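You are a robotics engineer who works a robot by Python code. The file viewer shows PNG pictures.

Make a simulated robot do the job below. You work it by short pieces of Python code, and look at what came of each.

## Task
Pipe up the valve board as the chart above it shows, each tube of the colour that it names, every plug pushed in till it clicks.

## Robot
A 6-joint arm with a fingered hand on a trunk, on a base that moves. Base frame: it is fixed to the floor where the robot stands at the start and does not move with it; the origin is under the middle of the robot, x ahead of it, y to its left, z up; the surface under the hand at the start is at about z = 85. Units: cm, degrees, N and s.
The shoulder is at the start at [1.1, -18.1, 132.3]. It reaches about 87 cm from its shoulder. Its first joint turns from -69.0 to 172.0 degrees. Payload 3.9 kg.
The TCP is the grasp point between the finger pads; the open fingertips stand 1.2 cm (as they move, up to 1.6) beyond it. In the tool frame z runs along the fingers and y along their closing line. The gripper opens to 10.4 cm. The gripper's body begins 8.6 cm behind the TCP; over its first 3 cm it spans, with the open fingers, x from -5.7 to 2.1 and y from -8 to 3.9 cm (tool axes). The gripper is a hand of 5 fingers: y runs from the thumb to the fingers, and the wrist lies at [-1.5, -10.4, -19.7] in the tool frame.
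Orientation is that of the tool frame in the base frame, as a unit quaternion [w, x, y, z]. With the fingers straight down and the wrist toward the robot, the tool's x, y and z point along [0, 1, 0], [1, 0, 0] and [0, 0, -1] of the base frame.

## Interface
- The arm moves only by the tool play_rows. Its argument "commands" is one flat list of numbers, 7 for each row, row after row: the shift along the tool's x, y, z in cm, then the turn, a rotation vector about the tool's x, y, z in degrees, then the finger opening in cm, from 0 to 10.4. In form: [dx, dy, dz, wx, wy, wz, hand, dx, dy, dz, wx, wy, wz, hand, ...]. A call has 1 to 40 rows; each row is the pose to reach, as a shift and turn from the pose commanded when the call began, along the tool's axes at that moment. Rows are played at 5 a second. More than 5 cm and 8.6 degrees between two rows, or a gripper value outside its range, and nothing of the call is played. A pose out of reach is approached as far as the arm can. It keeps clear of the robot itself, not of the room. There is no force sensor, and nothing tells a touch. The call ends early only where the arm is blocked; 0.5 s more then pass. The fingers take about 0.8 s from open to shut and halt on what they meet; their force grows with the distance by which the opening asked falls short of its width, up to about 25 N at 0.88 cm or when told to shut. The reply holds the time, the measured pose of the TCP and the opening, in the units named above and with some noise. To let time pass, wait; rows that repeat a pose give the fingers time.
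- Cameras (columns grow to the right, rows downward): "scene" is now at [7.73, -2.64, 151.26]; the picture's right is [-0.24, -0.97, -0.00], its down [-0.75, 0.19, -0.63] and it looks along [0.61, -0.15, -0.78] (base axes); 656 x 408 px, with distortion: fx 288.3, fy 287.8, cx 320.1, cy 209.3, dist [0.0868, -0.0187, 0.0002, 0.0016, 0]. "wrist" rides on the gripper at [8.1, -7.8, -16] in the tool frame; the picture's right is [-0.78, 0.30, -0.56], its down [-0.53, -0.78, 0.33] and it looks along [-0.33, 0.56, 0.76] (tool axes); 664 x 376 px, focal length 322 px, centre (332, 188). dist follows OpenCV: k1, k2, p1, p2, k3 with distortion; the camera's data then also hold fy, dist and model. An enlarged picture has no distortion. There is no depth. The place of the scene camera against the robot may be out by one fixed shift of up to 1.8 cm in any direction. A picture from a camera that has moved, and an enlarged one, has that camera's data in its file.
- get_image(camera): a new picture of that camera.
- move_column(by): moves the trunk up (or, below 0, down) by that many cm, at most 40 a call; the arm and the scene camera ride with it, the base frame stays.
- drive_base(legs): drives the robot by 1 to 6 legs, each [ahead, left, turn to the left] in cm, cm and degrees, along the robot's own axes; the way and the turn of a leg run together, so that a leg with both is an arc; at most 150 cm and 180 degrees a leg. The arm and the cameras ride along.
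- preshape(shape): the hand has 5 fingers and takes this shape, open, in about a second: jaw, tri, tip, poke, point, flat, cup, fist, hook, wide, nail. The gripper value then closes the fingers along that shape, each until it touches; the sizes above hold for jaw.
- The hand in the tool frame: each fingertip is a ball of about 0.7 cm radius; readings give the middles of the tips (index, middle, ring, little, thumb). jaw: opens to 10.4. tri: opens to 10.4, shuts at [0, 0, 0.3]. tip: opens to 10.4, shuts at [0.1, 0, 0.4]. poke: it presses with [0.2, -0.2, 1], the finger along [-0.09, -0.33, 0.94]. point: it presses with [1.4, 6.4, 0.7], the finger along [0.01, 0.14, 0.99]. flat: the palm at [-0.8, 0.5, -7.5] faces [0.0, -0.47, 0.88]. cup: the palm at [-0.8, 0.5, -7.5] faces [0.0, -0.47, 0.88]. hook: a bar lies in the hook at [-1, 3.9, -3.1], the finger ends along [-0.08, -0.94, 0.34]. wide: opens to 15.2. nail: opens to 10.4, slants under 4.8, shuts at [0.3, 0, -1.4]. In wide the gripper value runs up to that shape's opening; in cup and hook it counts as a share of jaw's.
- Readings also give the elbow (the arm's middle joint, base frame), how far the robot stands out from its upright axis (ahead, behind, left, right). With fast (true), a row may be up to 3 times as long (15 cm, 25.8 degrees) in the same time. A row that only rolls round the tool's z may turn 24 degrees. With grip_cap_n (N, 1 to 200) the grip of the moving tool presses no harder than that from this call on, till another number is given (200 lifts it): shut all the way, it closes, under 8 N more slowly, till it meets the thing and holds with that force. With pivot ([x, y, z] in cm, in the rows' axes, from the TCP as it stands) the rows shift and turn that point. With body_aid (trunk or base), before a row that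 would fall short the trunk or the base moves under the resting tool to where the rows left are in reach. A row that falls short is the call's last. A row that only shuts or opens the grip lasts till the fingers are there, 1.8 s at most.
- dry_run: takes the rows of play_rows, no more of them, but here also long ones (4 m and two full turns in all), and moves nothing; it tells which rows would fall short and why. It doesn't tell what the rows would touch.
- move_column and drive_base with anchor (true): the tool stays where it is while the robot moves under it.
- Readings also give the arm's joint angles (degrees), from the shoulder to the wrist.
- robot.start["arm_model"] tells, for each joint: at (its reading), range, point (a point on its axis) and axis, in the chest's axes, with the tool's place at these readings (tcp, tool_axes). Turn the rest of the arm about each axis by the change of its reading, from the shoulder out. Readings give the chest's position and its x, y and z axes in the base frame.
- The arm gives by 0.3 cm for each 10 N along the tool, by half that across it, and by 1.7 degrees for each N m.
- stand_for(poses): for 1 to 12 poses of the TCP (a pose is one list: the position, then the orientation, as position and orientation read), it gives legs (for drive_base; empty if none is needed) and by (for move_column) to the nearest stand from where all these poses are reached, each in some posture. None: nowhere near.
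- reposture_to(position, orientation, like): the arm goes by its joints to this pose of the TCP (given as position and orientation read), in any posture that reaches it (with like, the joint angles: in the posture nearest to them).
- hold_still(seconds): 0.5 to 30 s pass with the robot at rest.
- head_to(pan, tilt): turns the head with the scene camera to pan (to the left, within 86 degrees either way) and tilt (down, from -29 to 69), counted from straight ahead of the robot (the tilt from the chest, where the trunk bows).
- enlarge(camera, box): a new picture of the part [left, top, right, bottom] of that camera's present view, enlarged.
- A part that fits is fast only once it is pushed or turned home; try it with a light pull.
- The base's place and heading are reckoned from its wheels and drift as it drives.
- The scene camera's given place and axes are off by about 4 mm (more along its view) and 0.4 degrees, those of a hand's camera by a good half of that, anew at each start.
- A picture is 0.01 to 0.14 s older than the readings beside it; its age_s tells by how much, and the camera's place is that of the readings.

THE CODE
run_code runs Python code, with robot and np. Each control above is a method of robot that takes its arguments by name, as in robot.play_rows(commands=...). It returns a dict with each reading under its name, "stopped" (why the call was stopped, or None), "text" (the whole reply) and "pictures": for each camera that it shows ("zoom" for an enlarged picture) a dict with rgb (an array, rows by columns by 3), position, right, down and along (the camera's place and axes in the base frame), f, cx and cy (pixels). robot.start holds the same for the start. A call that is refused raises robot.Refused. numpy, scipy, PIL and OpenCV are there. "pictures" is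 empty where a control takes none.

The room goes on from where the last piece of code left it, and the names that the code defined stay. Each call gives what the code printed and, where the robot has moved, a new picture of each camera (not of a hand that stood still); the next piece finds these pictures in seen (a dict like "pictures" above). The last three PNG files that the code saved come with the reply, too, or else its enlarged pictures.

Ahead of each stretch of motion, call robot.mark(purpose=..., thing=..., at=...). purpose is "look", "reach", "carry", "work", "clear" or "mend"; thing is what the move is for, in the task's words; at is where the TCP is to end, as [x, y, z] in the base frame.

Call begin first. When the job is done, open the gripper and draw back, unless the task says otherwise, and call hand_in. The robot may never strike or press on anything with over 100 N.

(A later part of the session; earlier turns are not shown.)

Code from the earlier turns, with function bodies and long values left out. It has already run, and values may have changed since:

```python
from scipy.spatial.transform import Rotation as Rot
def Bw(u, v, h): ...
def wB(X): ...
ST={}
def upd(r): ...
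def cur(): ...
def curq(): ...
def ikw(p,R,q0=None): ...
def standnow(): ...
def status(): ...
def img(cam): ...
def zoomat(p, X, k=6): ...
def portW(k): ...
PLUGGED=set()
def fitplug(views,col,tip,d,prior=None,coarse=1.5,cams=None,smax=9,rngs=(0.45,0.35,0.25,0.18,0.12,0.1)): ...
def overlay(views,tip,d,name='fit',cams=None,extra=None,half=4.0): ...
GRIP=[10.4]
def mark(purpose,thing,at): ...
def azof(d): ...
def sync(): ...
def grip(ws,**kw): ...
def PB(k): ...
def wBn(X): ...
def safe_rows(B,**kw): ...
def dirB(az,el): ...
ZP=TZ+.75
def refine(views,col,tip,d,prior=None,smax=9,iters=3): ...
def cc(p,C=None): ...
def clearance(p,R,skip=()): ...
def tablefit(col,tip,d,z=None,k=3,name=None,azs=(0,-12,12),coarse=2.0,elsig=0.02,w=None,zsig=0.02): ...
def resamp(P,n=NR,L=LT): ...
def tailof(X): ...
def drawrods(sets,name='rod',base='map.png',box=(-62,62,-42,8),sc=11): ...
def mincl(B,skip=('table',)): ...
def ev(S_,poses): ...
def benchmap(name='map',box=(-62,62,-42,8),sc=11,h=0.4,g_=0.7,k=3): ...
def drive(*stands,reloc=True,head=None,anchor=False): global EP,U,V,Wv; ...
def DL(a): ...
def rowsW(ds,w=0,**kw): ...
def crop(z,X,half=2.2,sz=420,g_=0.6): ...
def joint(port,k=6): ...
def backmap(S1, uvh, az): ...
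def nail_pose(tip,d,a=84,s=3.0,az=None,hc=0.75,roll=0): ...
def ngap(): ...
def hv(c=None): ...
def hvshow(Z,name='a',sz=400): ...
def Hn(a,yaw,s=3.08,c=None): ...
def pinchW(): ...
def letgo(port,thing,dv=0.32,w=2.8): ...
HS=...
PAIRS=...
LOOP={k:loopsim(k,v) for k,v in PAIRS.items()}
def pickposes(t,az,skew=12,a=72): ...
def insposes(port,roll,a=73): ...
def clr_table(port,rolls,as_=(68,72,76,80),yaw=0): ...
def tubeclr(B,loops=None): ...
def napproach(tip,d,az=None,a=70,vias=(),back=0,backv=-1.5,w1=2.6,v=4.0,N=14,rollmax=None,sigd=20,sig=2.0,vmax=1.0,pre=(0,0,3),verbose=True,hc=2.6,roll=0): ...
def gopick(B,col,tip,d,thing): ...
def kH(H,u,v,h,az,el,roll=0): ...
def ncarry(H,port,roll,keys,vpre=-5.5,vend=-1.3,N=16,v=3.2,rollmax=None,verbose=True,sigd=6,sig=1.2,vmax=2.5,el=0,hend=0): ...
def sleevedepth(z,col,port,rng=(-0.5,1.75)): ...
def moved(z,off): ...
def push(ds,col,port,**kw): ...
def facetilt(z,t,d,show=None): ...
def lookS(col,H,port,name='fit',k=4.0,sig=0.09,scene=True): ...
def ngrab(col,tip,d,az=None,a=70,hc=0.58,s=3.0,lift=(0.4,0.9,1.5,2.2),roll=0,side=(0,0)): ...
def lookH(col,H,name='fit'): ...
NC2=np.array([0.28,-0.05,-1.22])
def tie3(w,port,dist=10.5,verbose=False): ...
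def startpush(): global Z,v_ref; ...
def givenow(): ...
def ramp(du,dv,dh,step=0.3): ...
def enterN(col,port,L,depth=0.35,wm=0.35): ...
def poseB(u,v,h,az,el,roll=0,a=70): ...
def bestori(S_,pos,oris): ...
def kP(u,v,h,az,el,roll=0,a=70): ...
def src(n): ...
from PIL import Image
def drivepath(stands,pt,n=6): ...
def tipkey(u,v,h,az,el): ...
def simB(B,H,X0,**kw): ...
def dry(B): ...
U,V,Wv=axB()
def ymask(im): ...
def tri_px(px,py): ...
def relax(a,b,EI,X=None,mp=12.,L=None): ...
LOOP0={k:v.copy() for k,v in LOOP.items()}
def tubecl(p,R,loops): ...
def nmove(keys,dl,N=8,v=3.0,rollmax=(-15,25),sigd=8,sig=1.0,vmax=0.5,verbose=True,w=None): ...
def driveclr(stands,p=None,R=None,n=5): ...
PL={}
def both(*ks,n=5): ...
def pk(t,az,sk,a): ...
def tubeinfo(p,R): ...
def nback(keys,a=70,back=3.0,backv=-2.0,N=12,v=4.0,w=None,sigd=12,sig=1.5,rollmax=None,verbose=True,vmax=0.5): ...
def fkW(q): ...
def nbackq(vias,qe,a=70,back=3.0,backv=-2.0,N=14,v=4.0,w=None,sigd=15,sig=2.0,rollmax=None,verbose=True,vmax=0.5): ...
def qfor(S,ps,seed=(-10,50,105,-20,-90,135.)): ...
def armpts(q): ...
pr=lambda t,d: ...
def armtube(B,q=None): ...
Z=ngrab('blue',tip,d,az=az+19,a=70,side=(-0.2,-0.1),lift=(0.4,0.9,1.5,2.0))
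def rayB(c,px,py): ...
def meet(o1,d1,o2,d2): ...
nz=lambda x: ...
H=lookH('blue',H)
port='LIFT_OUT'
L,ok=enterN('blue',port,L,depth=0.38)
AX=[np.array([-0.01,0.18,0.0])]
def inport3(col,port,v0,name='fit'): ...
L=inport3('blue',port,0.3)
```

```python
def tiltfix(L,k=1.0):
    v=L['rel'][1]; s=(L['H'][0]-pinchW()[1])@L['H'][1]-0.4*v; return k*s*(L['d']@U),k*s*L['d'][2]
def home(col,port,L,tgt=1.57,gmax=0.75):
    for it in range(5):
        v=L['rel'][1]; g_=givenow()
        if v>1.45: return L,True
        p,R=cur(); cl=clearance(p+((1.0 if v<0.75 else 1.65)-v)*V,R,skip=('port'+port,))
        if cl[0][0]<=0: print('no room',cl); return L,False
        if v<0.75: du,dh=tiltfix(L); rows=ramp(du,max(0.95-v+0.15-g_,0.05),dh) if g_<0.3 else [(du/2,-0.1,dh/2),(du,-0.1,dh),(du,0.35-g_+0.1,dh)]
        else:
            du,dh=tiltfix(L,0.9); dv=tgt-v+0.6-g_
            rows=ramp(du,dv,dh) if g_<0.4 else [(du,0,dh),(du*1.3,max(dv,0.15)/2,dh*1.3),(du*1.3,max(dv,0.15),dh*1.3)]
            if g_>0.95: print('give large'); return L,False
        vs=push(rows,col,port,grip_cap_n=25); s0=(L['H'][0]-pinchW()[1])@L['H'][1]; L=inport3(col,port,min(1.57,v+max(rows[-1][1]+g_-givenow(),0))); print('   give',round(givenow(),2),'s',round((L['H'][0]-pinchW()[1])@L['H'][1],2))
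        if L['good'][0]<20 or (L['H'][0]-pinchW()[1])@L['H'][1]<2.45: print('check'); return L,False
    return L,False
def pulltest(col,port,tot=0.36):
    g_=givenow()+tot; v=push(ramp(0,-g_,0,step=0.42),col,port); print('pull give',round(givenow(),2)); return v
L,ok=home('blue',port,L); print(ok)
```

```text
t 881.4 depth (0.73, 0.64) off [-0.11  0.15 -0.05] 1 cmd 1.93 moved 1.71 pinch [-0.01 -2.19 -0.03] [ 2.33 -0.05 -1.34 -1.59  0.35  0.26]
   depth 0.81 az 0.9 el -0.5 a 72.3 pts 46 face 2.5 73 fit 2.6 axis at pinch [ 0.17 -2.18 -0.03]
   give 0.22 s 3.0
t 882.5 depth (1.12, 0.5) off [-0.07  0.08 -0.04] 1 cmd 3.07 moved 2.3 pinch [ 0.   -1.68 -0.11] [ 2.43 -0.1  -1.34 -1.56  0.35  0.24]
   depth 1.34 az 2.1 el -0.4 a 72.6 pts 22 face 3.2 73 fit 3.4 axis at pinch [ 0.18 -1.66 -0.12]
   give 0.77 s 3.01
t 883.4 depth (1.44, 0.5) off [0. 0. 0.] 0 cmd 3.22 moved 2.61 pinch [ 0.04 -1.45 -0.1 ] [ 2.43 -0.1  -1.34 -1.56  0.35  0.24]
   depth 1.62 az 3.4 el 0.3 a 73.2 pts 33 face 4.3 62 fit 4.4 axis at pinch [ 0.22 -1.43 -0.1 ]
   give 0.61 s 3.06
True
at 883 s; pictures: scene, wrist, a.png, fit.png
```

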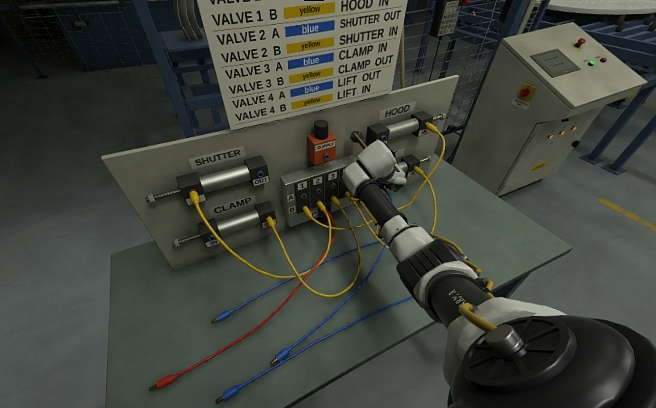

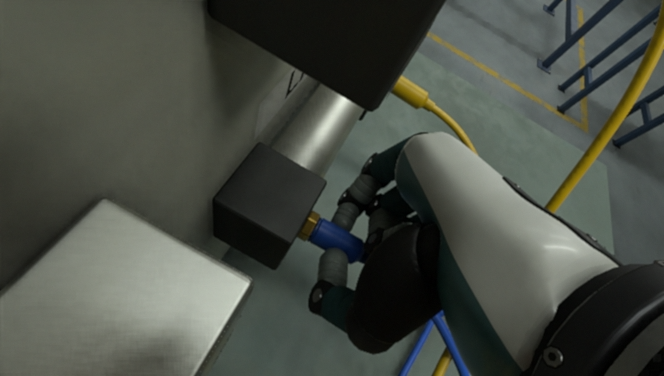

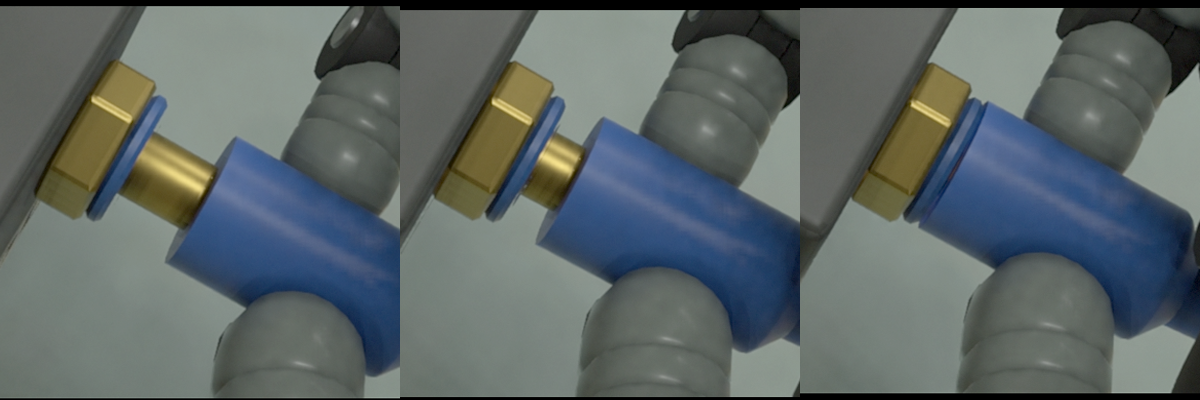

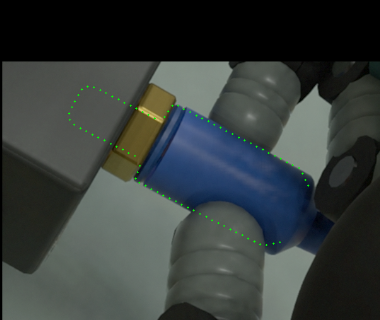

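```python
pulltest('blue',port); Image.fromarray(np.hstack([Z[-2],Z[-1],joint(port)[:400,:400]])).save('a.png')
```

```text
t 884.3 depth (1.41, 0.73) off [0. 0. 0.] 0 cmd 2.25 moved 2.4 pinch [-0.03 -1.6  -0.01] [ 2.42 -0.1  -1.34 -1.55  0.35  0.36]
pull give -0.15
at 884 s; pictures: scene, wrist, a.png
```

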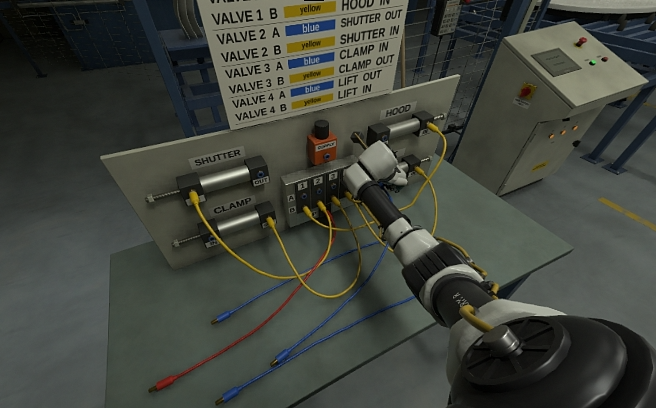

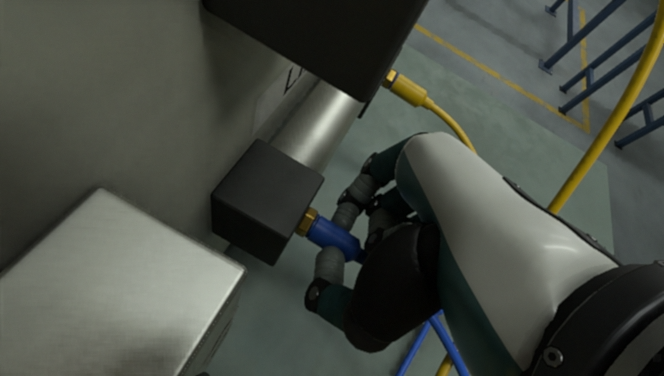

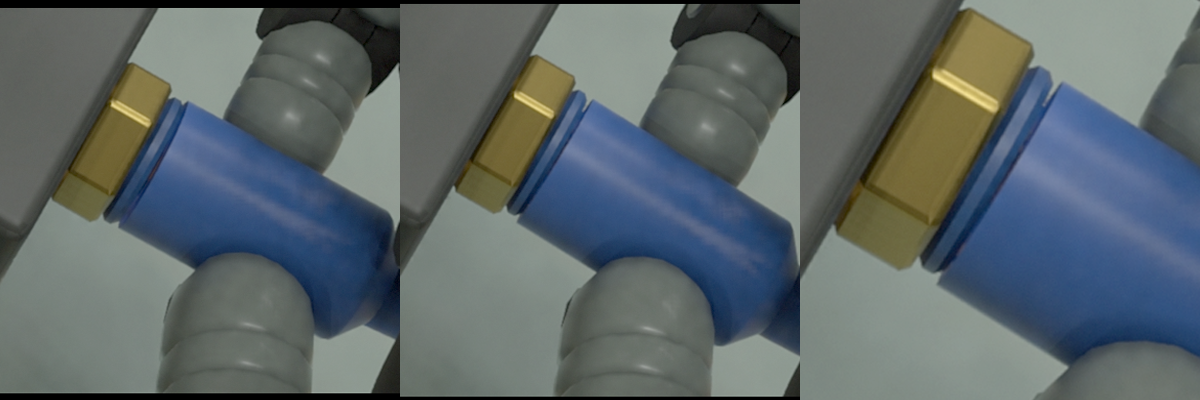

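```python
s=img('scene'); benchmap()
clr_table('HOOD_OUT',(-10,0,10,20,30,45,60),as_=(70,76)); clr_table('1A',(-10,0,10,20,30,40,50),as_=(70,76))
Ss=np.array([(u,v,h,134.8) for u in range(-44,-9,3) for v in (-69,-66,-63,-60.5) for h in range(-30,25,6)]); Ss=Ss[np.hypot(Ss[:,0]+55,Ss[:,1]+35)>=34]
M2,_=ev(Ss,pk(*PL['B3R'],20,71)); m2=M2.min(0); print('pick',[(Ss[i,:3].astype(int).tolist(),int(m2[i])) for i in np.argsort(-m2)[:8]])
for r_ in (0,15,30):
    M1,_=ev(Ss,insposes('HOOD_OUT',r_,a=72)); m1=M1.min(0); m=np.minimum(m1,m2); print(r_,[(Ss[i,:3].astype(int).tolist(),int(m1[i])) for i in np.argsort(-m1)[:3]],'both',[(Ss[i,:3].astype(int).tolist(),int(m2[i]),int(m1[i])) for i in np.argsort(-m)[:4]])
```

```text
HOOD_OUT 70 [(-10, 1.6, 'HOOD', 5), (0, 1.6, 'HOOD', 5), (10, 1.6, 'HOOD', 5), (20, 1.6, 'HOOD', 5), (30, 1.6, 'HOOD', 5), (45, 1.6, 'HOOD', 5), (60, 1.6, 'HOOD', 5)]
HOOD_OUT 76 [(-10, 0.1, 'chart', 'cam'), (0, 0.1, 'chart', 'cam'), (10, 0.1, 'chart', 'cam'), (20, 0.1, 'chart', 'cam'), (30, 0.1, 'chart', 'cam'), (45, 1.2, 'chart', 'cam'), (60, 1.5, 'HOOD', 5)]
1A 70 [(-10, 0.0, 'SHUT', 'cam'), (0, 0.5, 'port2A', 5), (10, 0.5, 'port2A', 5), (20, 0.5, 'port2A', 5), (30, 0.6, 'port2A', 5), (40, 0.0, 'knob', 'cam'), (50, 0.0, 'supply', 'cam')]
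1A 76 [(-10, 0.0, 'SHUT', 'cam'), (0, 0.1, 'board', 'cam'), (10, 0.1, 'board', 'cam'), (20, 0.1, 'board', 'cam'), (30, 0.1, 'board', 'cam'), (40, 0.0, 'supply', 'cam'), (50, 0.0, 'supply', 'cam')]
pick [([-32, -60, -30], 19), ([-41, -66, 0], 18), ([-32, -63, -24], 17), ([-38, -66, -6], 17), ([-35, -66, -12], 17), ([-35, -63, -18], 17), ([-29, -60, -30], 16), ([-29, -63, -30], 15)]
0 [([-41, -66, 18], 29), ([-32, -60, -12], 26), ([-38, -66, 12], 25)] both [([-29, -60, -24], 11, 12), ([-32, -60, -18], 10, 20), ([-41, -66, 12], 10, 22), ([-38, -66, 6], 10, 21)]
15 [([-38, -66, 18], 24), ([-35, -66, 18], 21), ([-35, -69, 18], 21)] both [([-32, -60, -18], 10, 10), ([-26, -60, -24], 9, 13), ([-35, -63, -6], 8, 11), ([-29, -60, -18], 8, 20)]
30 [([-35, -66, 18], 22), ([-32, -66, 18], 20), ([-35, -63, 12], 17)] both [([-32, -60, -12], 6, 7), ([-23, -60, -24], 6, 9), ([-26, -60, -18], 6, 13), ([-14, -63, -24], 4, 5)]
at 884 s; pictures: map.png
```

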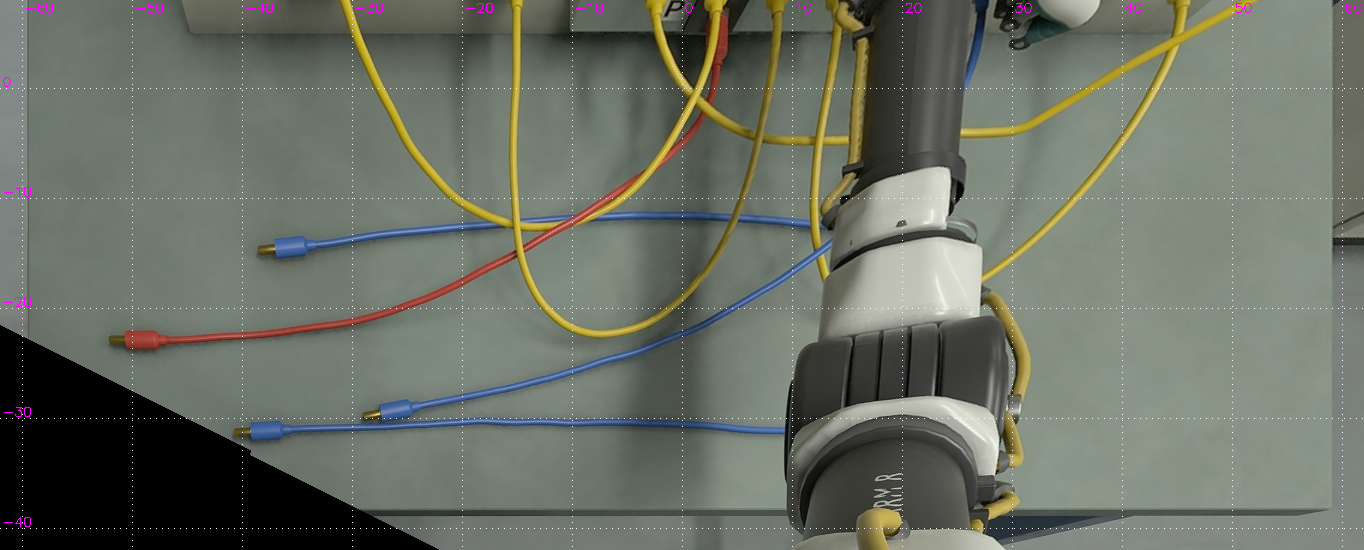

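```python
Ss=np.array([standnow(),(-39,-66,7,134.8),(-38,-65,4,134.8),(-40,-66,6,134.8),(-37,-64.5,2,134.8),(-36,-63.5,0,134.8),(-34,-62,-6,134.8)])
for sk,a_ in ((20,71),(22,68)):
    M2,Q2=ev(Ss,pk(*PL['B3R'],sk,a_)); print(sk,a_,M2.T.round(0).tolist(),Q2[:,0].round(0).tolist())
for r_ in (-8,0,10):
    M1,Q1=ev(Ss,insposes('HOOD_OUT',r_,a=72)); print(r_,M1.T.round(0).tolist())
M1,Q1=ev(Ss,insposes('1A',10,a=72)+pickposes((-19,-31),90,0,a=70)); print(M1.T.round(0).tolist())
```

```text
20 71 [[-51.0, -52.0], [14.0, 12.0], [15.0, 10.0], [16.0, 14.0], [13.0, 9.0], [12.0, 7.0], [11.0, 7.0]] [[-8.0, 44.0, 78.0, 24.0, -107.0, 172.0], [-11.0, 48.0, 83.0, 29.0, -110.0, 172.0]]
22 68 [[-51.0, -52.0], [13.0, 13.0], [14.0, 11.0], [15.0, 15.0], [15.0, 10.0], [13.0, 9.0], [13.0, 9.0]] [[-10.0, 43.0, 79.0, 20.0, -106.0, 172.0], [-13.0, 47.0, 84.0, 25.0, -109.0, 172.0]]
-8 [[19.0, 26.0], [32.0, 24.0], [32.0, 28.0], [35.0, 19.0], [31.0, 29.0], [30.0, 33.0], [29.0, 34.0]]
0 [[17.0, 24.0], [30.0, 20.0], [28.0, 24.0], [32.0, 12.0], [28.0, 26.0], [26.0, 31.0], [26.0, 33.0]]
10 [[16.0, 22.0], [27.0, 3.0], [25.0, 14.0], [29.0, -51.0], [24.0, 19.0], [22.0, 25.0], [21.0, 28.0]]
[[11.0, 17.0, 21.0, 13.0], [18.0, 27.0, 27.0, 19.0], [17.0, 27.0, 26.0, 19.0], [18.0, 28.0, 28.0, 20.0], [18.0, 25.0, 23.0, 18.0], [18.0, 21.0, 18.0, 17.0], [12.0, 13.0, 7.0, 7.0]]
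at 884 s; pictures: none, as the robot has not moved
```

```python
letgo('LIFT_OUT','blue tube plug in LIFT OUT',dv=0.12,w=2.5)
S1=(-38.5,-65.5,4.5); pb,azb=backmap(S1,(20,-31,16),-45); print(pb,azb)
B=nback([kP(16.5,-7,20,-3,8,-3,72),kP(16,-15,22,-15,18,-10,72),kP(pb[0],pb[1],20,-25,25,-12,72)],a=72,back=3.5,backv=-0.8,N=12,sig=1.0,rollmax=(-20,15)); print(armtube(B))
dc=driveclr([S1],B[-1,:3],Rot.from_quat(B[-1,3:7]).as_matrix()); print(dc)
```

```text
[ 18.33 -20.29  16.  ] -36.07988509791314
[18. -3. 14.] az 7 el -1 roll 1 [ 21.  42.  73.   4. -79.  92.] det -0.93
[17. -5. 17.] az 2 el 4 roll -5 [ 14.  43.  83.  -3. -84. 102.] det -0.87
[17. -8. 19.] az -4 el 9 roll -10 [  9.  43.  91.  -9. -90. 112.] det -0.79
[ 17. -11.  20.] az -9 el 13 roll -13 [  3.  43.  97. -15. -95. 120.] det -0.71
[ 17. -14.  20.] az -14 el 18 roll -16 [  -2.   44.  101.  -20. -100.  128.] det -0.65
[ 18. -17.  20.] az -18 el 21 roll -18 [  -7.   44.  102.  -23. -102.  136.] det -0.63
[ 19. -20.  19.] az -20 el 24 roll -20 [ -13.   44.  102.  -26. -103.  143.] det -0.63
10 {'margin': 11.8, 'maxstep': 8.6, 'arm_clear': 26.8, 'q': array([ -13.,   44.,  102.,  -26., -103.,  143.])} (5.4, 'supply', 'cam') tubes [4.7, 4.4, 4.2, 5.1, 5.5, 5.6, 6.5, 6.6, 6.4, 6.3] ok
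[12.9, 15.1, 16.1, 16.9, 16.8, 16.9, 16.9, 16.6, 16.2, 16.1]
[([19.4, -21.7], (16.6, 'portLIFT_OUT'), 7.4), ([19.9, -23.8], (18.4, 'portLIFT_OUT'), 8.6), ([20.2, -26.0], (20.4, 'portLIFT_OUT'), 10.2), ([20.5, -28.1], (22.2, 'portLIFT_OUT'), 11.7), ([20.7, -30.3], (24.0, 'portSUP'), 13.5)]
at 886 s; pictures: scene, wrist
```

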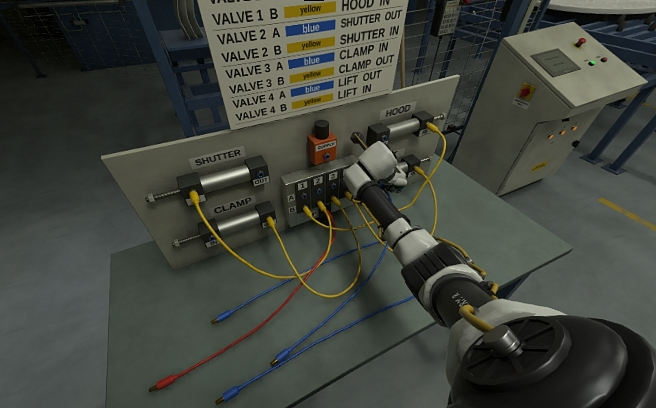

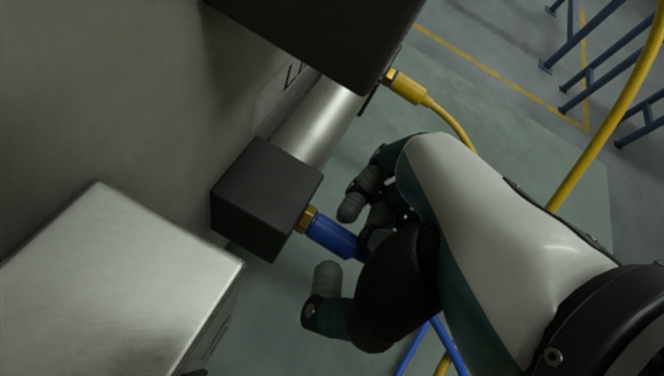

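```python
EXTRA={'T4':resamp([(17.5,1.6,12.5),(17.5,-4,12.5),(17,-10,12.5),(15.3,-14.5,12),(11,-19.5,7),(3,-23,2),(-5,-24.7,0.4),(-15,-27.2,0.3),(-29,-29.7,0.3)])}
def alltubes():
    loops=[a for a,b in PAIRS.items() if a in PLUGGED and b in PLUGGED]; out={k:np.vstack([np.vstack([Y,(Y[1:]+Y[:-1])/2]) for Y in (LOOP[k][2:-2],0.5*(LOOP[k]+LOOP0[k])[2:-2])]) for k in loops}
    out.update({k:Y[3:][Y[3:,2]>1.2] for k,Y in EXTRA.items()}); return {k:v for k,v in out.items() if len(v)}
def tubecl(p,R,loops=None):
    X=wBn(p+HS[:,:3]@R.T); T=np.vstack(list(alltubes().values())); return float((np.linalg.norm(X[:,None]-T[None],axis=2)-HS[:,3:4]).min()-0.3)
def tubeinfo(p,R):
    X=wBn(p+HS[:,:3]@R.T); o=[]
    for k,T in alltubes().items():
        D=np.linalg.norm(X[:,None]-T[None],axis=2)-HS[:,3:4]-0.3; i,j=np.unravel_index(D.argmin(),D.shape); o.append((round(float(D[i,j]),1),k,int(i-27),T[j].round(0).astype(int).tolist()))
    return sorted(o)
def armtube(B,q=None):
    q=curq() if q is None else q; out=[]; T=np.vstack(list(alltubes().values()))
    for b in B:
        q,e=ikw(b[:3],Rot.from_quat(b[3:7]).as_matrix(),q); P_,A_=armpts(q)
        X=np.array([P_[4]+s*A_[4] for s in (-5,-2,2)]+[P_[3]+(P_[4]-3*A_[4]-P_[3])*s for s in np.linspace(0,1,6)]); out.append(round(float(np.linalg.norm(X[:,None]-T[None],axis=2).min()-4.0),1))
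    return out
print(tubeclr(B),mincl(B,skip=('table','portLIFT_OUT'))); assert mincl(B,skip=('table','portLIFT_OUT'))[0]>0.8
mark('clear','blue tube plug in LIFT OUT',B[-1,:3]); r=safe_rows(B); assert not r.get('stopped')
mark('reach','blue tube for HOOD OUT',Bw(21,-32,1)); drive(S1,head=(-32,46)); status(); benchmap()
```

```text
[1.1, 2.4, 4.2, 5.1, 5.5, 5.6, 6.5, 6.6, 6.4, 6.3] (2.1, 'LIFT', 5)
10 rows; err uvh [ 0.16 -0.01  0.17] ang 0.43 w 2.63 tcp [ 19.1  -19.53  18.89]
shift [-0.01  0.03] 0.03 n 8 res 0.02
stand [-38.27 -65.75   4.39 134.82]
t 891.9 tcp B [ 20.75 -30.29  18.9 ] q [ -12.5   44.1  102.4  -26.9 -103.3  142. ] w 2.63 stand [-38.27 -65.75   4.39 134.82]
at 892 s; pictures: scene, wrist, map.png
```

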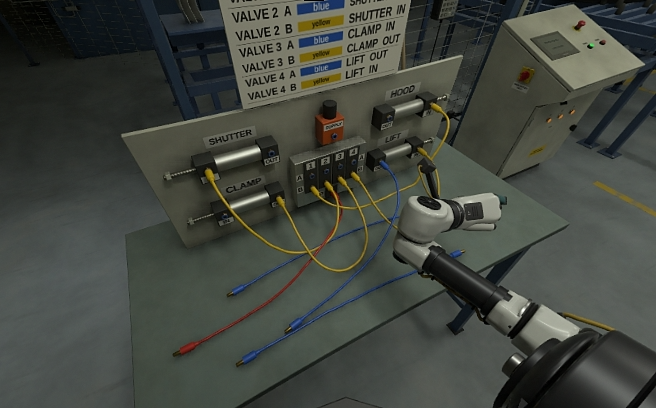

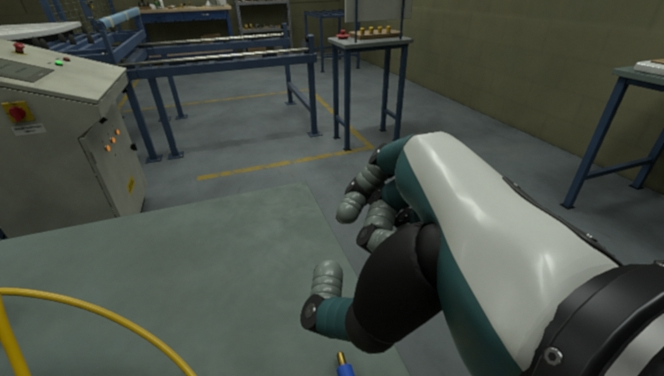

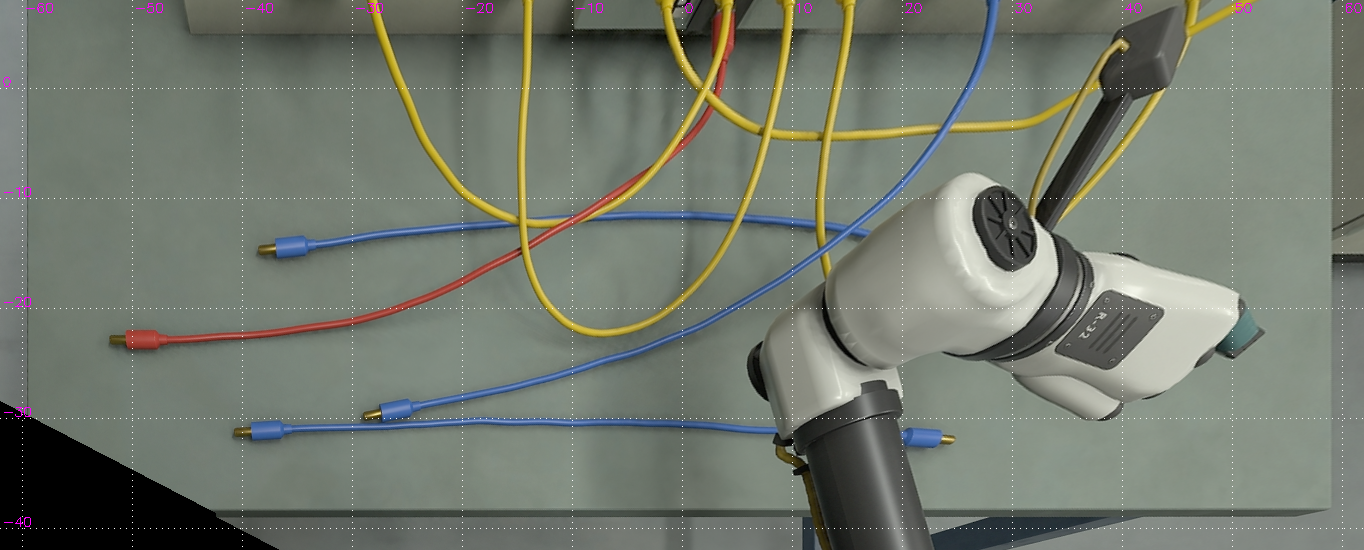

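```python
s=img('scene'); tip,d,sc=tablefit('blue',Bw(24.25,-32.1,0.75),dirB(-95,0),k=6,w=s); az=azof(d)
B=napproach(tip,d,az=az+20,a=70,vias=[],w1=2.6,hc=2.7,pre=(-0.5,0.2,1.0),N=10,rollmax=(-25,20)); print(dry(B)); print(tubeclr(B)); print(armtube(B)); print(tubeinfo(B[-1,:3]-[0,0,2.1],Rot.from_quat(B[-1,3:7]).as_matrix())[:3])
```

```text
plug [ 24.29 -32.14   0.75] az -94.9 el 0.0 score 0.94
[ 21. -30.  19.] az -29 el 22 roll -21 [ -12.   44.  102.  -27. -103.  142.] det -0.63
[ 21. -31.  15.] az -37 el 21 roll -15 [  -9.   41.   98.  -23. -103.  145.] det -0.74
[ 21. -31.  12.] az -44 el 18 roll -10 [  -5.   39.   92.  -18. -103.  148.] det -0.86
[ 21. -31.   8.] az -53 el 14 roll -5 [  -0.   37.   84.  -13. -103.  152.] det -0.98
[ 22. -31.   5.] az -62 el 8 roll -1 [   7.   35.   73.   -6. -103.  155.] det -1.06
[ 21. -32.   2.] az -75 el 0 roll 0 [  15.   34.   61.    1. -107.  158.] det -1.02
10 {'margin': 9.0, 'maxstep': 7.4, 'arm_clear': 19.3, 'q': array([  16.,   34.,   58.,    0., -104.,  157.])} (14.8, 'port4B', 11) tubes 4.9
ok
[13.0, 12.1, 10.8, 10.0, 9.3, 8.0, 7.1, 6.2, 5.4, 4.9]
[19.3, 18.3, 16.7, 14.8, 12.7, 10.7, 9.3, 8.4, 7.7, 7.0]
[(3.3, 'T4', 11, [14, -17, 10]), (5.2, '1B', 11, [16, -14, 12]), (6.3, '4B', 1, [20, -21, 0])]
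at 892 s; pictures: scene, wrist, 2829_zoom.png
```

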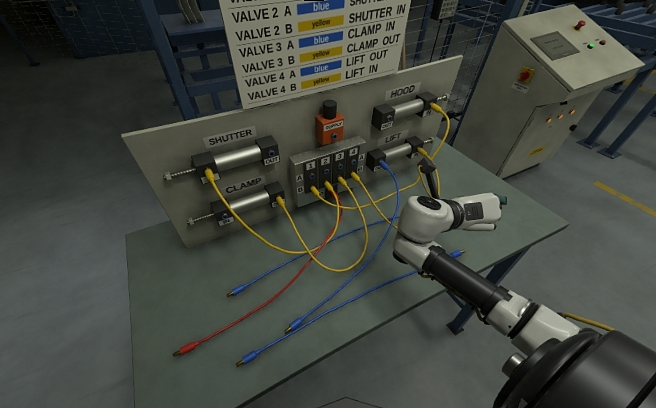

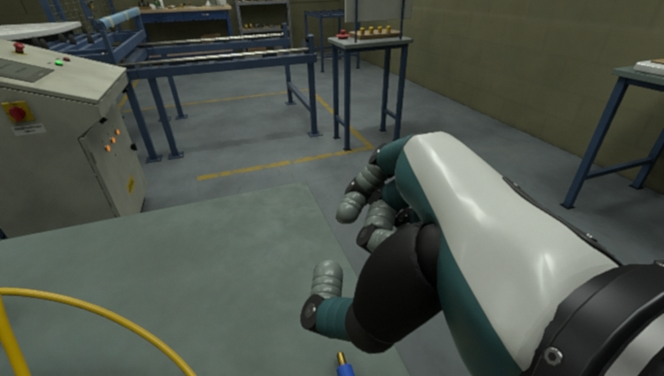

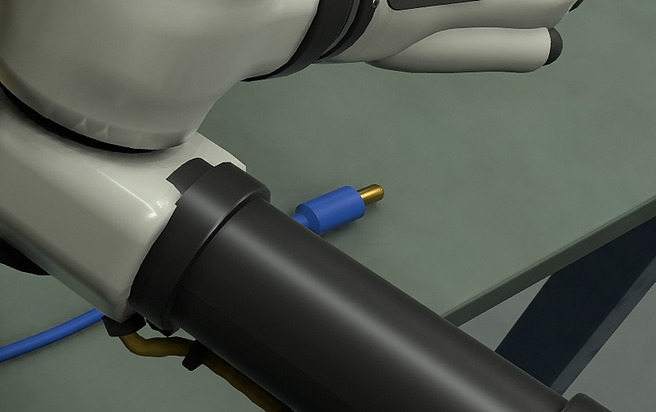

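```python
t0=tip.copy(); tip,d,sc=gopick(B,'blue',tip,d,'blue tube for HOOD OUT'); assert sc>0.6 and np.linalg.norm(tip-t0)<0.7
az=azof(d); Z=ngrab('blue',tip,d,az=az+19,a=70,lift=(0.4,0.9,1.5,2.0)); H=lookH('blue',Hn(70,10,s=3.0,c=NC2))
```

```text
10 rows; err uvh [-0.08  0.06 -0.05] ang 0.32 w 2.63 tcp [ 21.49 -31.81   1.21]
plug [ 24.36 -32.05   0.77] az -93.4 el 0.6 score 0.84
897.1 [ 2.91 -0.62 -1.37 -1.53  0.41  0.2 ] 1.35 hc 0.63
897.8 [ 2.2  -0.33 -1.28 -1.56  0.48  0.29] 0.65 hc 0.62
t 897.8 s 2.86 a 72.3 yaw 4.3 pts 58 face 3.5 62 gap 2.2
at 898 s; pictures: scene, wrist, a.png, fit.png
```

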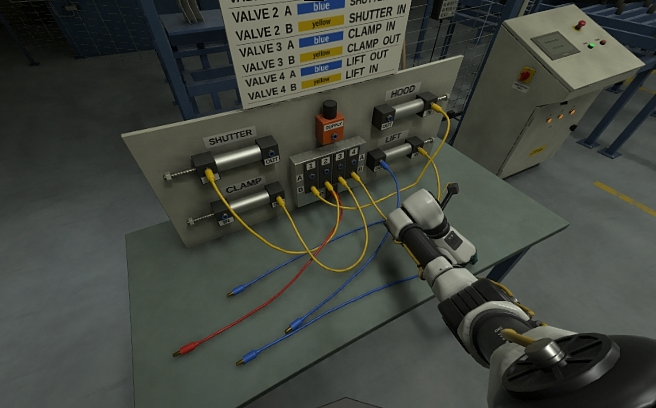

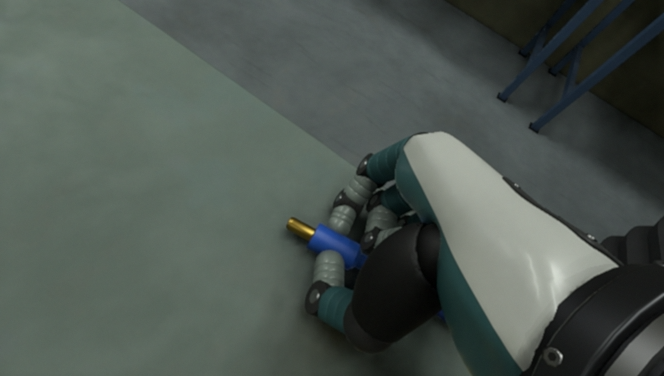

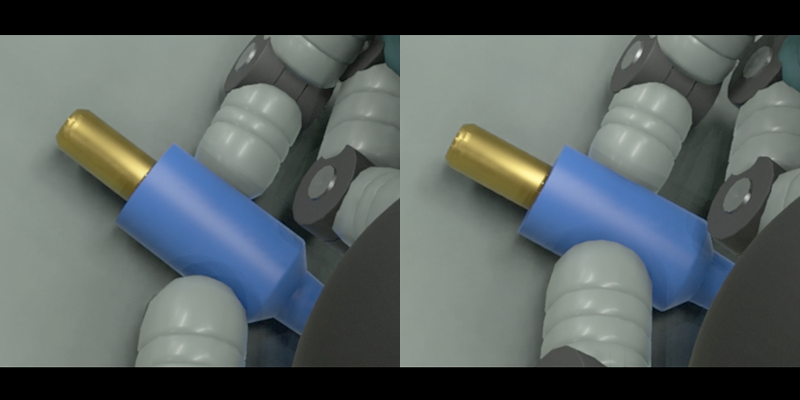

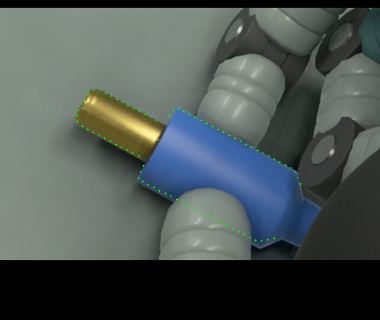

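```python
w=sync(); p,R=cur(); Cw,C=pinchW(); tipw=p+R@H[0]; dw=R@H[1]; z=zoomat(w,tipw-1.8*dw,5)
for zp in (0.75,0.95,1.15):
    pr=lambda t,e:[(wB(t-3*e)[2]-zp)/0.3,e[2]/0.1]
    t_,d_,info=refine([z],'blue',tipw+(cc(z)['position']-tipw)/np.linalg.norm(cc(z)['position']-tipw)*(zp-0.75),dw,pr,smax=4.6,iters=3); e=(t_-Cw)-((t_-Cw)@d_)*d_
    print(zp,'axis h at pinch',wB(Cw+e)[2].round(2),'axoff',(R.T@e).round(2),'el',np.degrees(np.arcsin(d_[2])).round(1),int((np.abs(info['rr'])<0.04).sum()))
print(ngap(),wB(Cw),ST['grip_width'])
Image.fromarray((255*(crop(z,tipw-2.5*dw,half=3.2,sz=700)/255.)**0.6).astype(np.uint8)).save('a.png')
```

```text
0.75 axis h at pinch 1.12 axoff [ 0.13 -0.22 -0.45] el 5.0 64
0.95 axis h at pinch 1.15 axoff [ 0.14 -0.23 -0.48] el 5.1 63
1.15 axis h at pinch 1.24 axoff [ 0.19 -0.28 -0.56] el 3.4 61
[ 2.2  -0.33 -1.28 -1.56  0.48  0.29] [ 21.54 -31.68   0.65] 0.65
at 898 s; pictures: a.png
```

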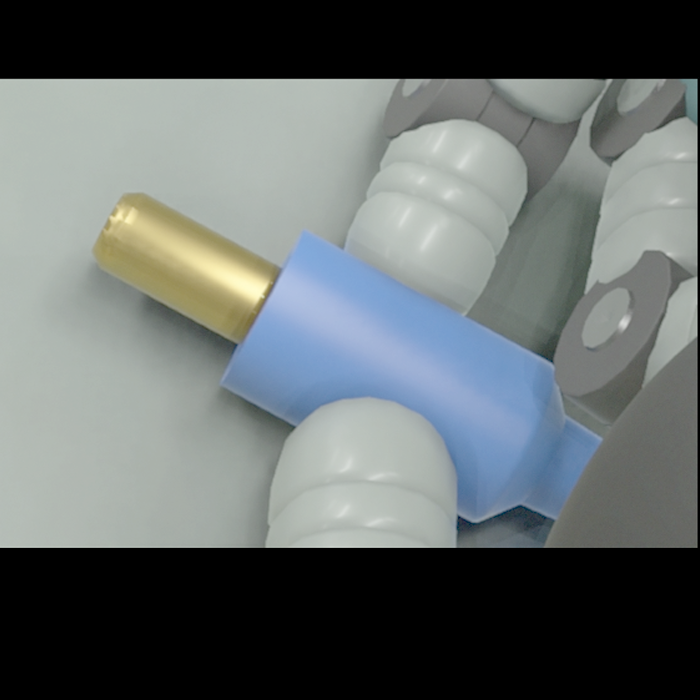

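```python
mark('mend','blue tube plug gripped askew',cur()[0]); p,R=cur(); d1=R.T@np.array([0,0,0.1])
upd(robot.play_rows(commands=[*map(float,d1),0,0,0,2.4])); GRIP[0]=2.4
tip,d,sc=tablefit('blue',np.r_[tipw[:2],ZP],dw*[1,1,0],name='fit',k=3.5,elsig=0.05,zsig=0.03); p,R=cur(); pg,Rg=nail_pose(tip,d,a=70,az=azof(R@DL(70)),hc=0.66); print(R.T@(pg-p),azof(R@DL(70)),ngap())
```

```text
plug [ 24.38 -31.56   0.76] az -85.4 el -0.3 score 0.81
[ 0.03 -0.26  0.19] -75.0527032806583 [ 3.97 -0.02 -1.34 -1.49  0.24  0.22]
at 899 s; pictures: scene, wrist, fit.png
```

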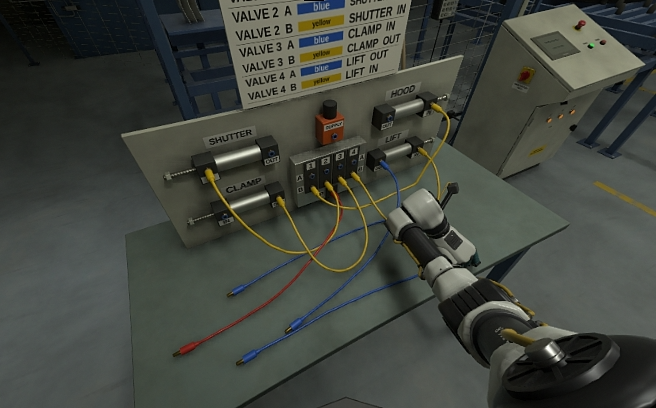

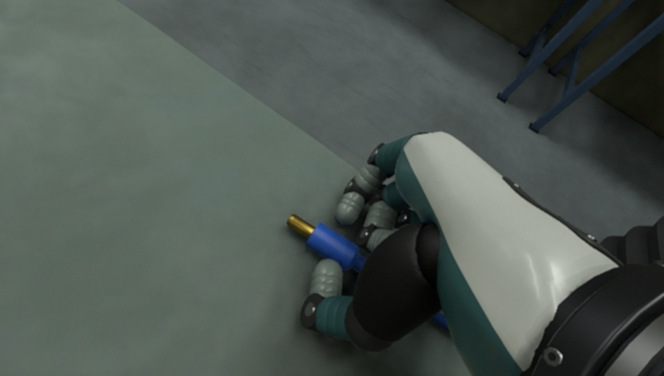

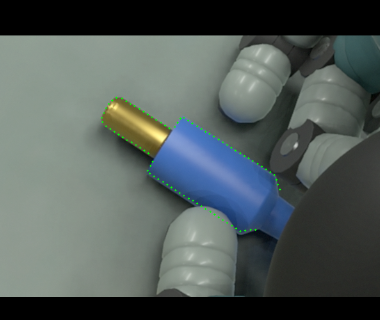

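```python
d1=R.T@(pg-p)+[0,0.03,0]; mark('reach','blue tube for HOOD OUT',pg)
upd(robot.play_rows(commands=[float(x) for w_ in (2.4,0) for x in [*d1,0,0,0,w_]],grip_cap_n=5)); GRIP[0]=0; Z=[hv()]
grip([0],grip_cap_n=11); Z.append(hv())
if Z[-1]['gap'][0]>2.4: rowsW([(0,0,h) for h in (0.4,0.9,1.5,2.0)],grip_cap_n=14); Z.append(hv())
hvshow(Z); H=lookH('blue',Hn(70,6,s=3.0,c=NC2))
```

```text
900.7 [ 2.66 -0.15 -1.37 -1.52  0.34  0.34] 1.16 hc 0.6
901.6 [ 2.53 -0.14 -1.33 -1.52  0.23  0.33] 0.96 hc 0.62
902.8 [ 2.54 -0.15 -1.33 -1.59  0.23  0.33] 0.93 hc 2.48
t 902.8 s 2.97 a 69.0 yaw 7.0 pts 69 face -0.7 73 gap 2.54
at 903 s; pictures: scene, wrist, a.png, fit.png
```

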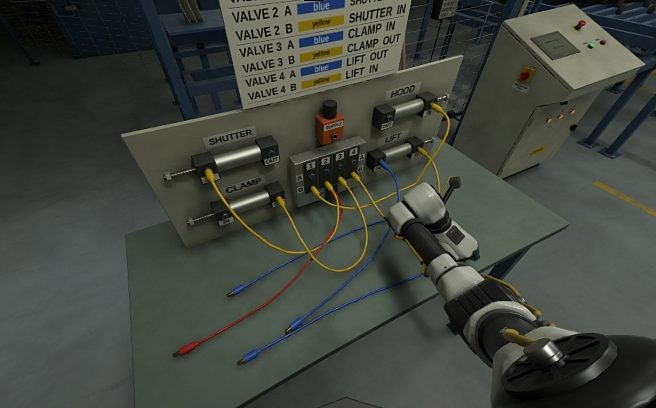

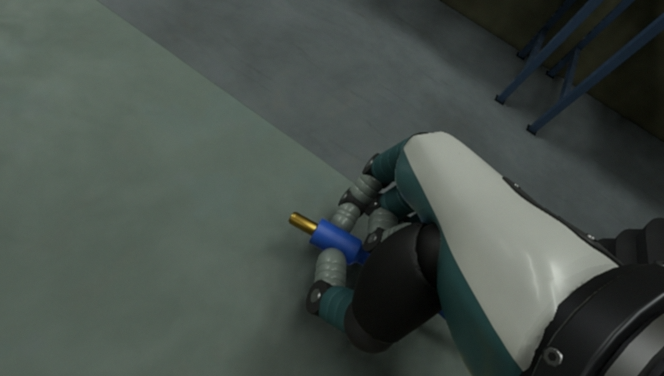

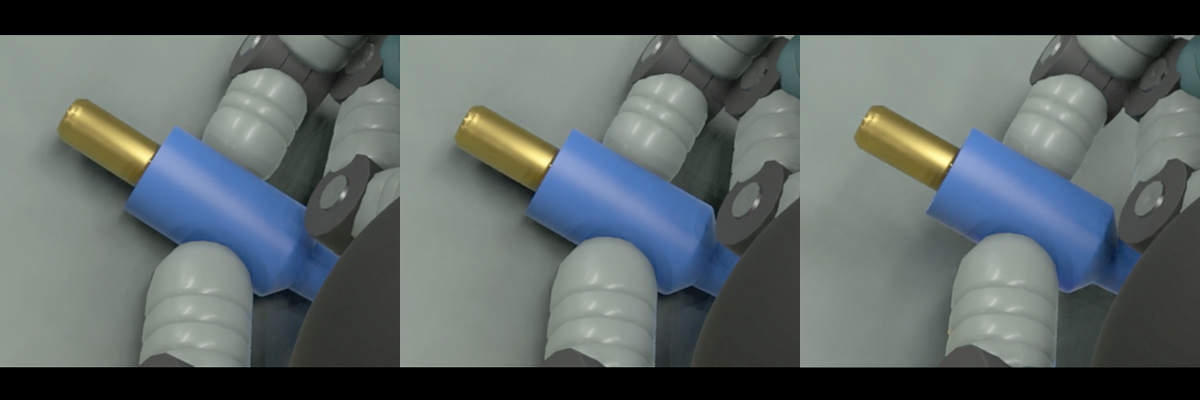

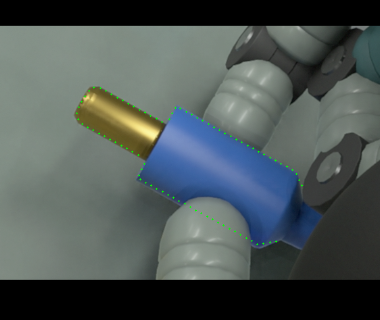

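```python
port='HOOD_OUT'; p,R=cur(); tp=wB(p+R@H[0])
X0=resamp([tp,tp-4*np.array([(R@H[1])@U,(R@H[1])@V,0]),(10,-32,0.4),(0,-30.8,0.3),(-15,-30.3,0.3),(-30,-30.8,0.3),(-40.7,-31.2,0.3)])
B,A=ncarry(H,port,-2,[kH(H,23,-29,12,-52,15,-10),kH(H,20,-22,25,-25,22,-12),kH(H,18,-12,30,-6,10,-6)],vpre=-4,vend=-1.1,hend=0.3,N=16,rollmax=(-22,10),vmax=3.5,sig=1.0); print(dry(B)); print(tubeclr(B)); print(armtube(B))
o=simB(B,H,X0,mu=0.6); print(tailof(o[-1])); drawrods([o[-1]])
```

```text
[ 22. -32.   1.] az -82 el -1 roll 0 [  16.   34.   57.    1. -104.  157.] det -1.02
[ 22. -31.   5.] az -68 el 7 roll -4 [   7.   35.   72.   -9. -103.  152.] det -1.09
[ 21. -30.   9.] az -55 el 13 roll -10 [  -0.   36.   84.  -18. -103.  146.] det -1.01
[ 21. -29.  14.] az -44 el 17 roll -15 [  -3.   38.   92.  -23. -101.  140.] det -0.88
[ 20. -26.  19.] az -33 el 19 roll -19 [ -3.  41.  98. -27. -99. 131.] det -0.76
[ 19. -22.  23.] az -23 el 17 roll -22 [  1.  42. 100. -26. -96. 120.] det -0.69
[ 18. -17.  26.] az -15 el 12 roll -21 [ 10.  42.  99. -21. -92. 106.] det -0.72
[ 18. -12.  28.] az -7 el 6 roll -14 [ 23.  39.  90. -13. -88.  91.] det -0.87
[17. -7. 26.] az 0 el 0 roll -2 [ 38.  36.  73.  -2. -85.  77.] det -1.06
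21 {'margin': 11.2, 'maxstep': 7.8, 'arm_clear': 19.3, 'q': array([ 45.,  33.,  63.,  -7., -80.,  76.])} (3.9, 'HOOD', 5) tubes 5.0
ok
[5.0, 5.8, 7.0, 8.3, 9.2, 9.7, 9.5, 9.5, 9.9, 10.5, 11.0, 11.2, 11.1, 10.8, 10.1, 9.2, 8.8, 8.9, 8.9, 9.0, 9.1]
[7.2, 7.9, 9.1, 10.5, 11.9, 13.4, 15.0, 16.7, 18.4, 20.1, 21.1, 22.0, 22.9, 24.0, 25.2, 25.8, 25.6, 25.6, 25.6, 25.3, 25.1]
[-25.  -31.    0.3 109.5]
at 903 s; pictures: scene, wrist, rod.png
```

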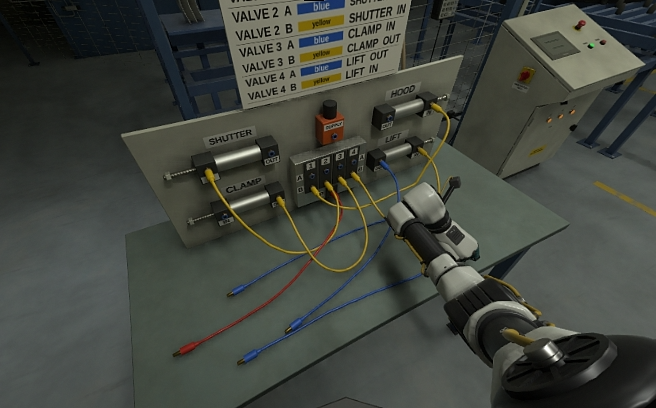

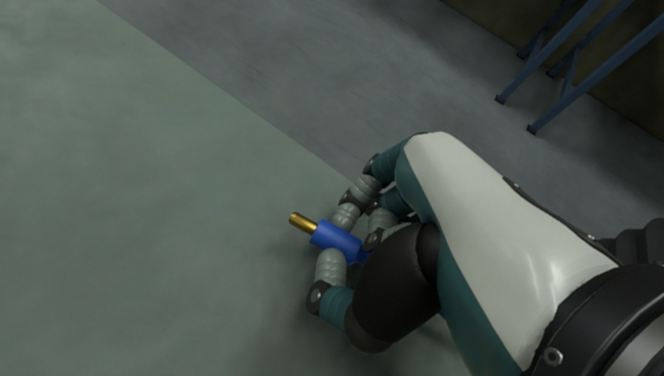

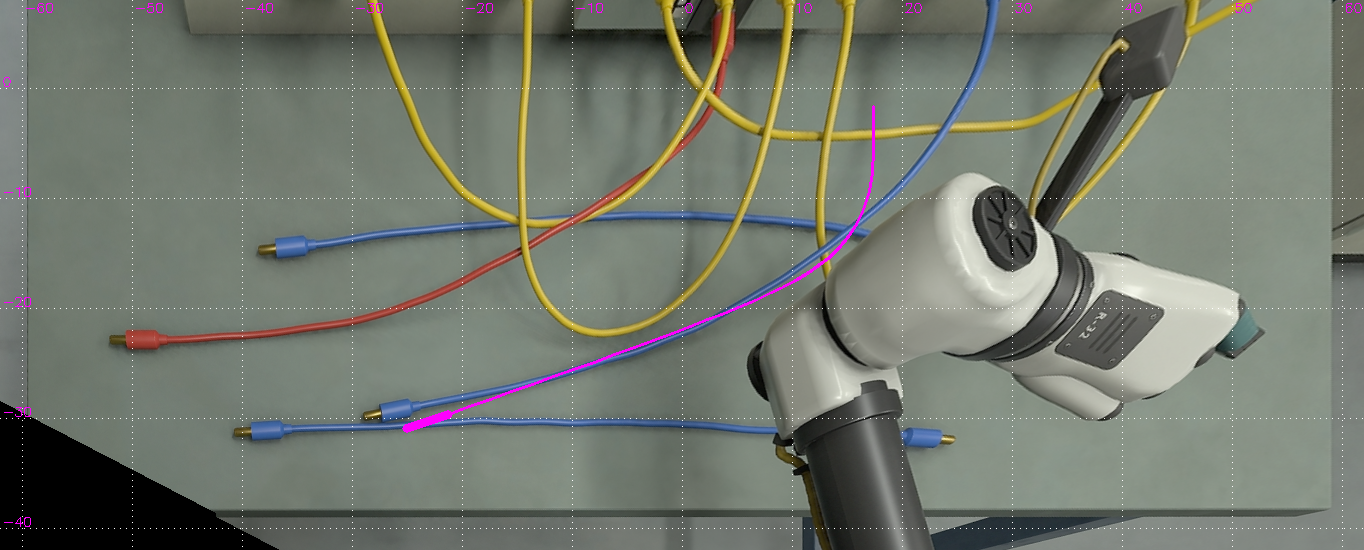

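```python
sets=[]; BS=[]
for ks in ([(28,-31,12,-58,15,-8),(31,-26,25,-35,22,-12),(23,-14,31,-10,10,-6)],[(30,-32,12,-60,15,-8),(35,-28,25,-40,22,-12),(25,-16,31,-12,12,-6)]):
    B,A=ncarry(H,port,-2,[kH(H,*k) for k in ks],vpre=-4,vend=-1.1,hend=0.3,N=18,rollmax=(-22,10),vmax=3.5,sig=1.0,verbose=False); BS.append(B); print(dry(B))
    for mu in (0.35,0.8): o=simB(B,H,X0,mu=mu); print(mu,tailof(o[-1])); sets.append(o[-1])
drawrods(sets)
```

```text
21 {'margin': 11.2, 'maxstep': 8.2, 'arm_clear': 19.4, 'q': array([ 45.,  33.,  63.,  -7., -80.,  76.])} (3.9, 'HOOD', 5) tubes 5.1
ok
0.35 [-21.2 -33.6   0.3 109. ]
0.8 [-24.1 -32.5   0.3 107.2]
22 {'margin': 11.3, 'maxstep': 8.1, 'arm_clear': 19.5, 'q': array([ 45.,  33.,  63.,  -7., -80.,  76.])} (3.9, 'HOOD', 5) tubes 5.2
ok
0.35 [-19.6 -34.1   0.3 108.1]
0.8 [-22.  -33.    0.3 103.3]
at 903 s; pictures: scene, wrist, rod.png
```

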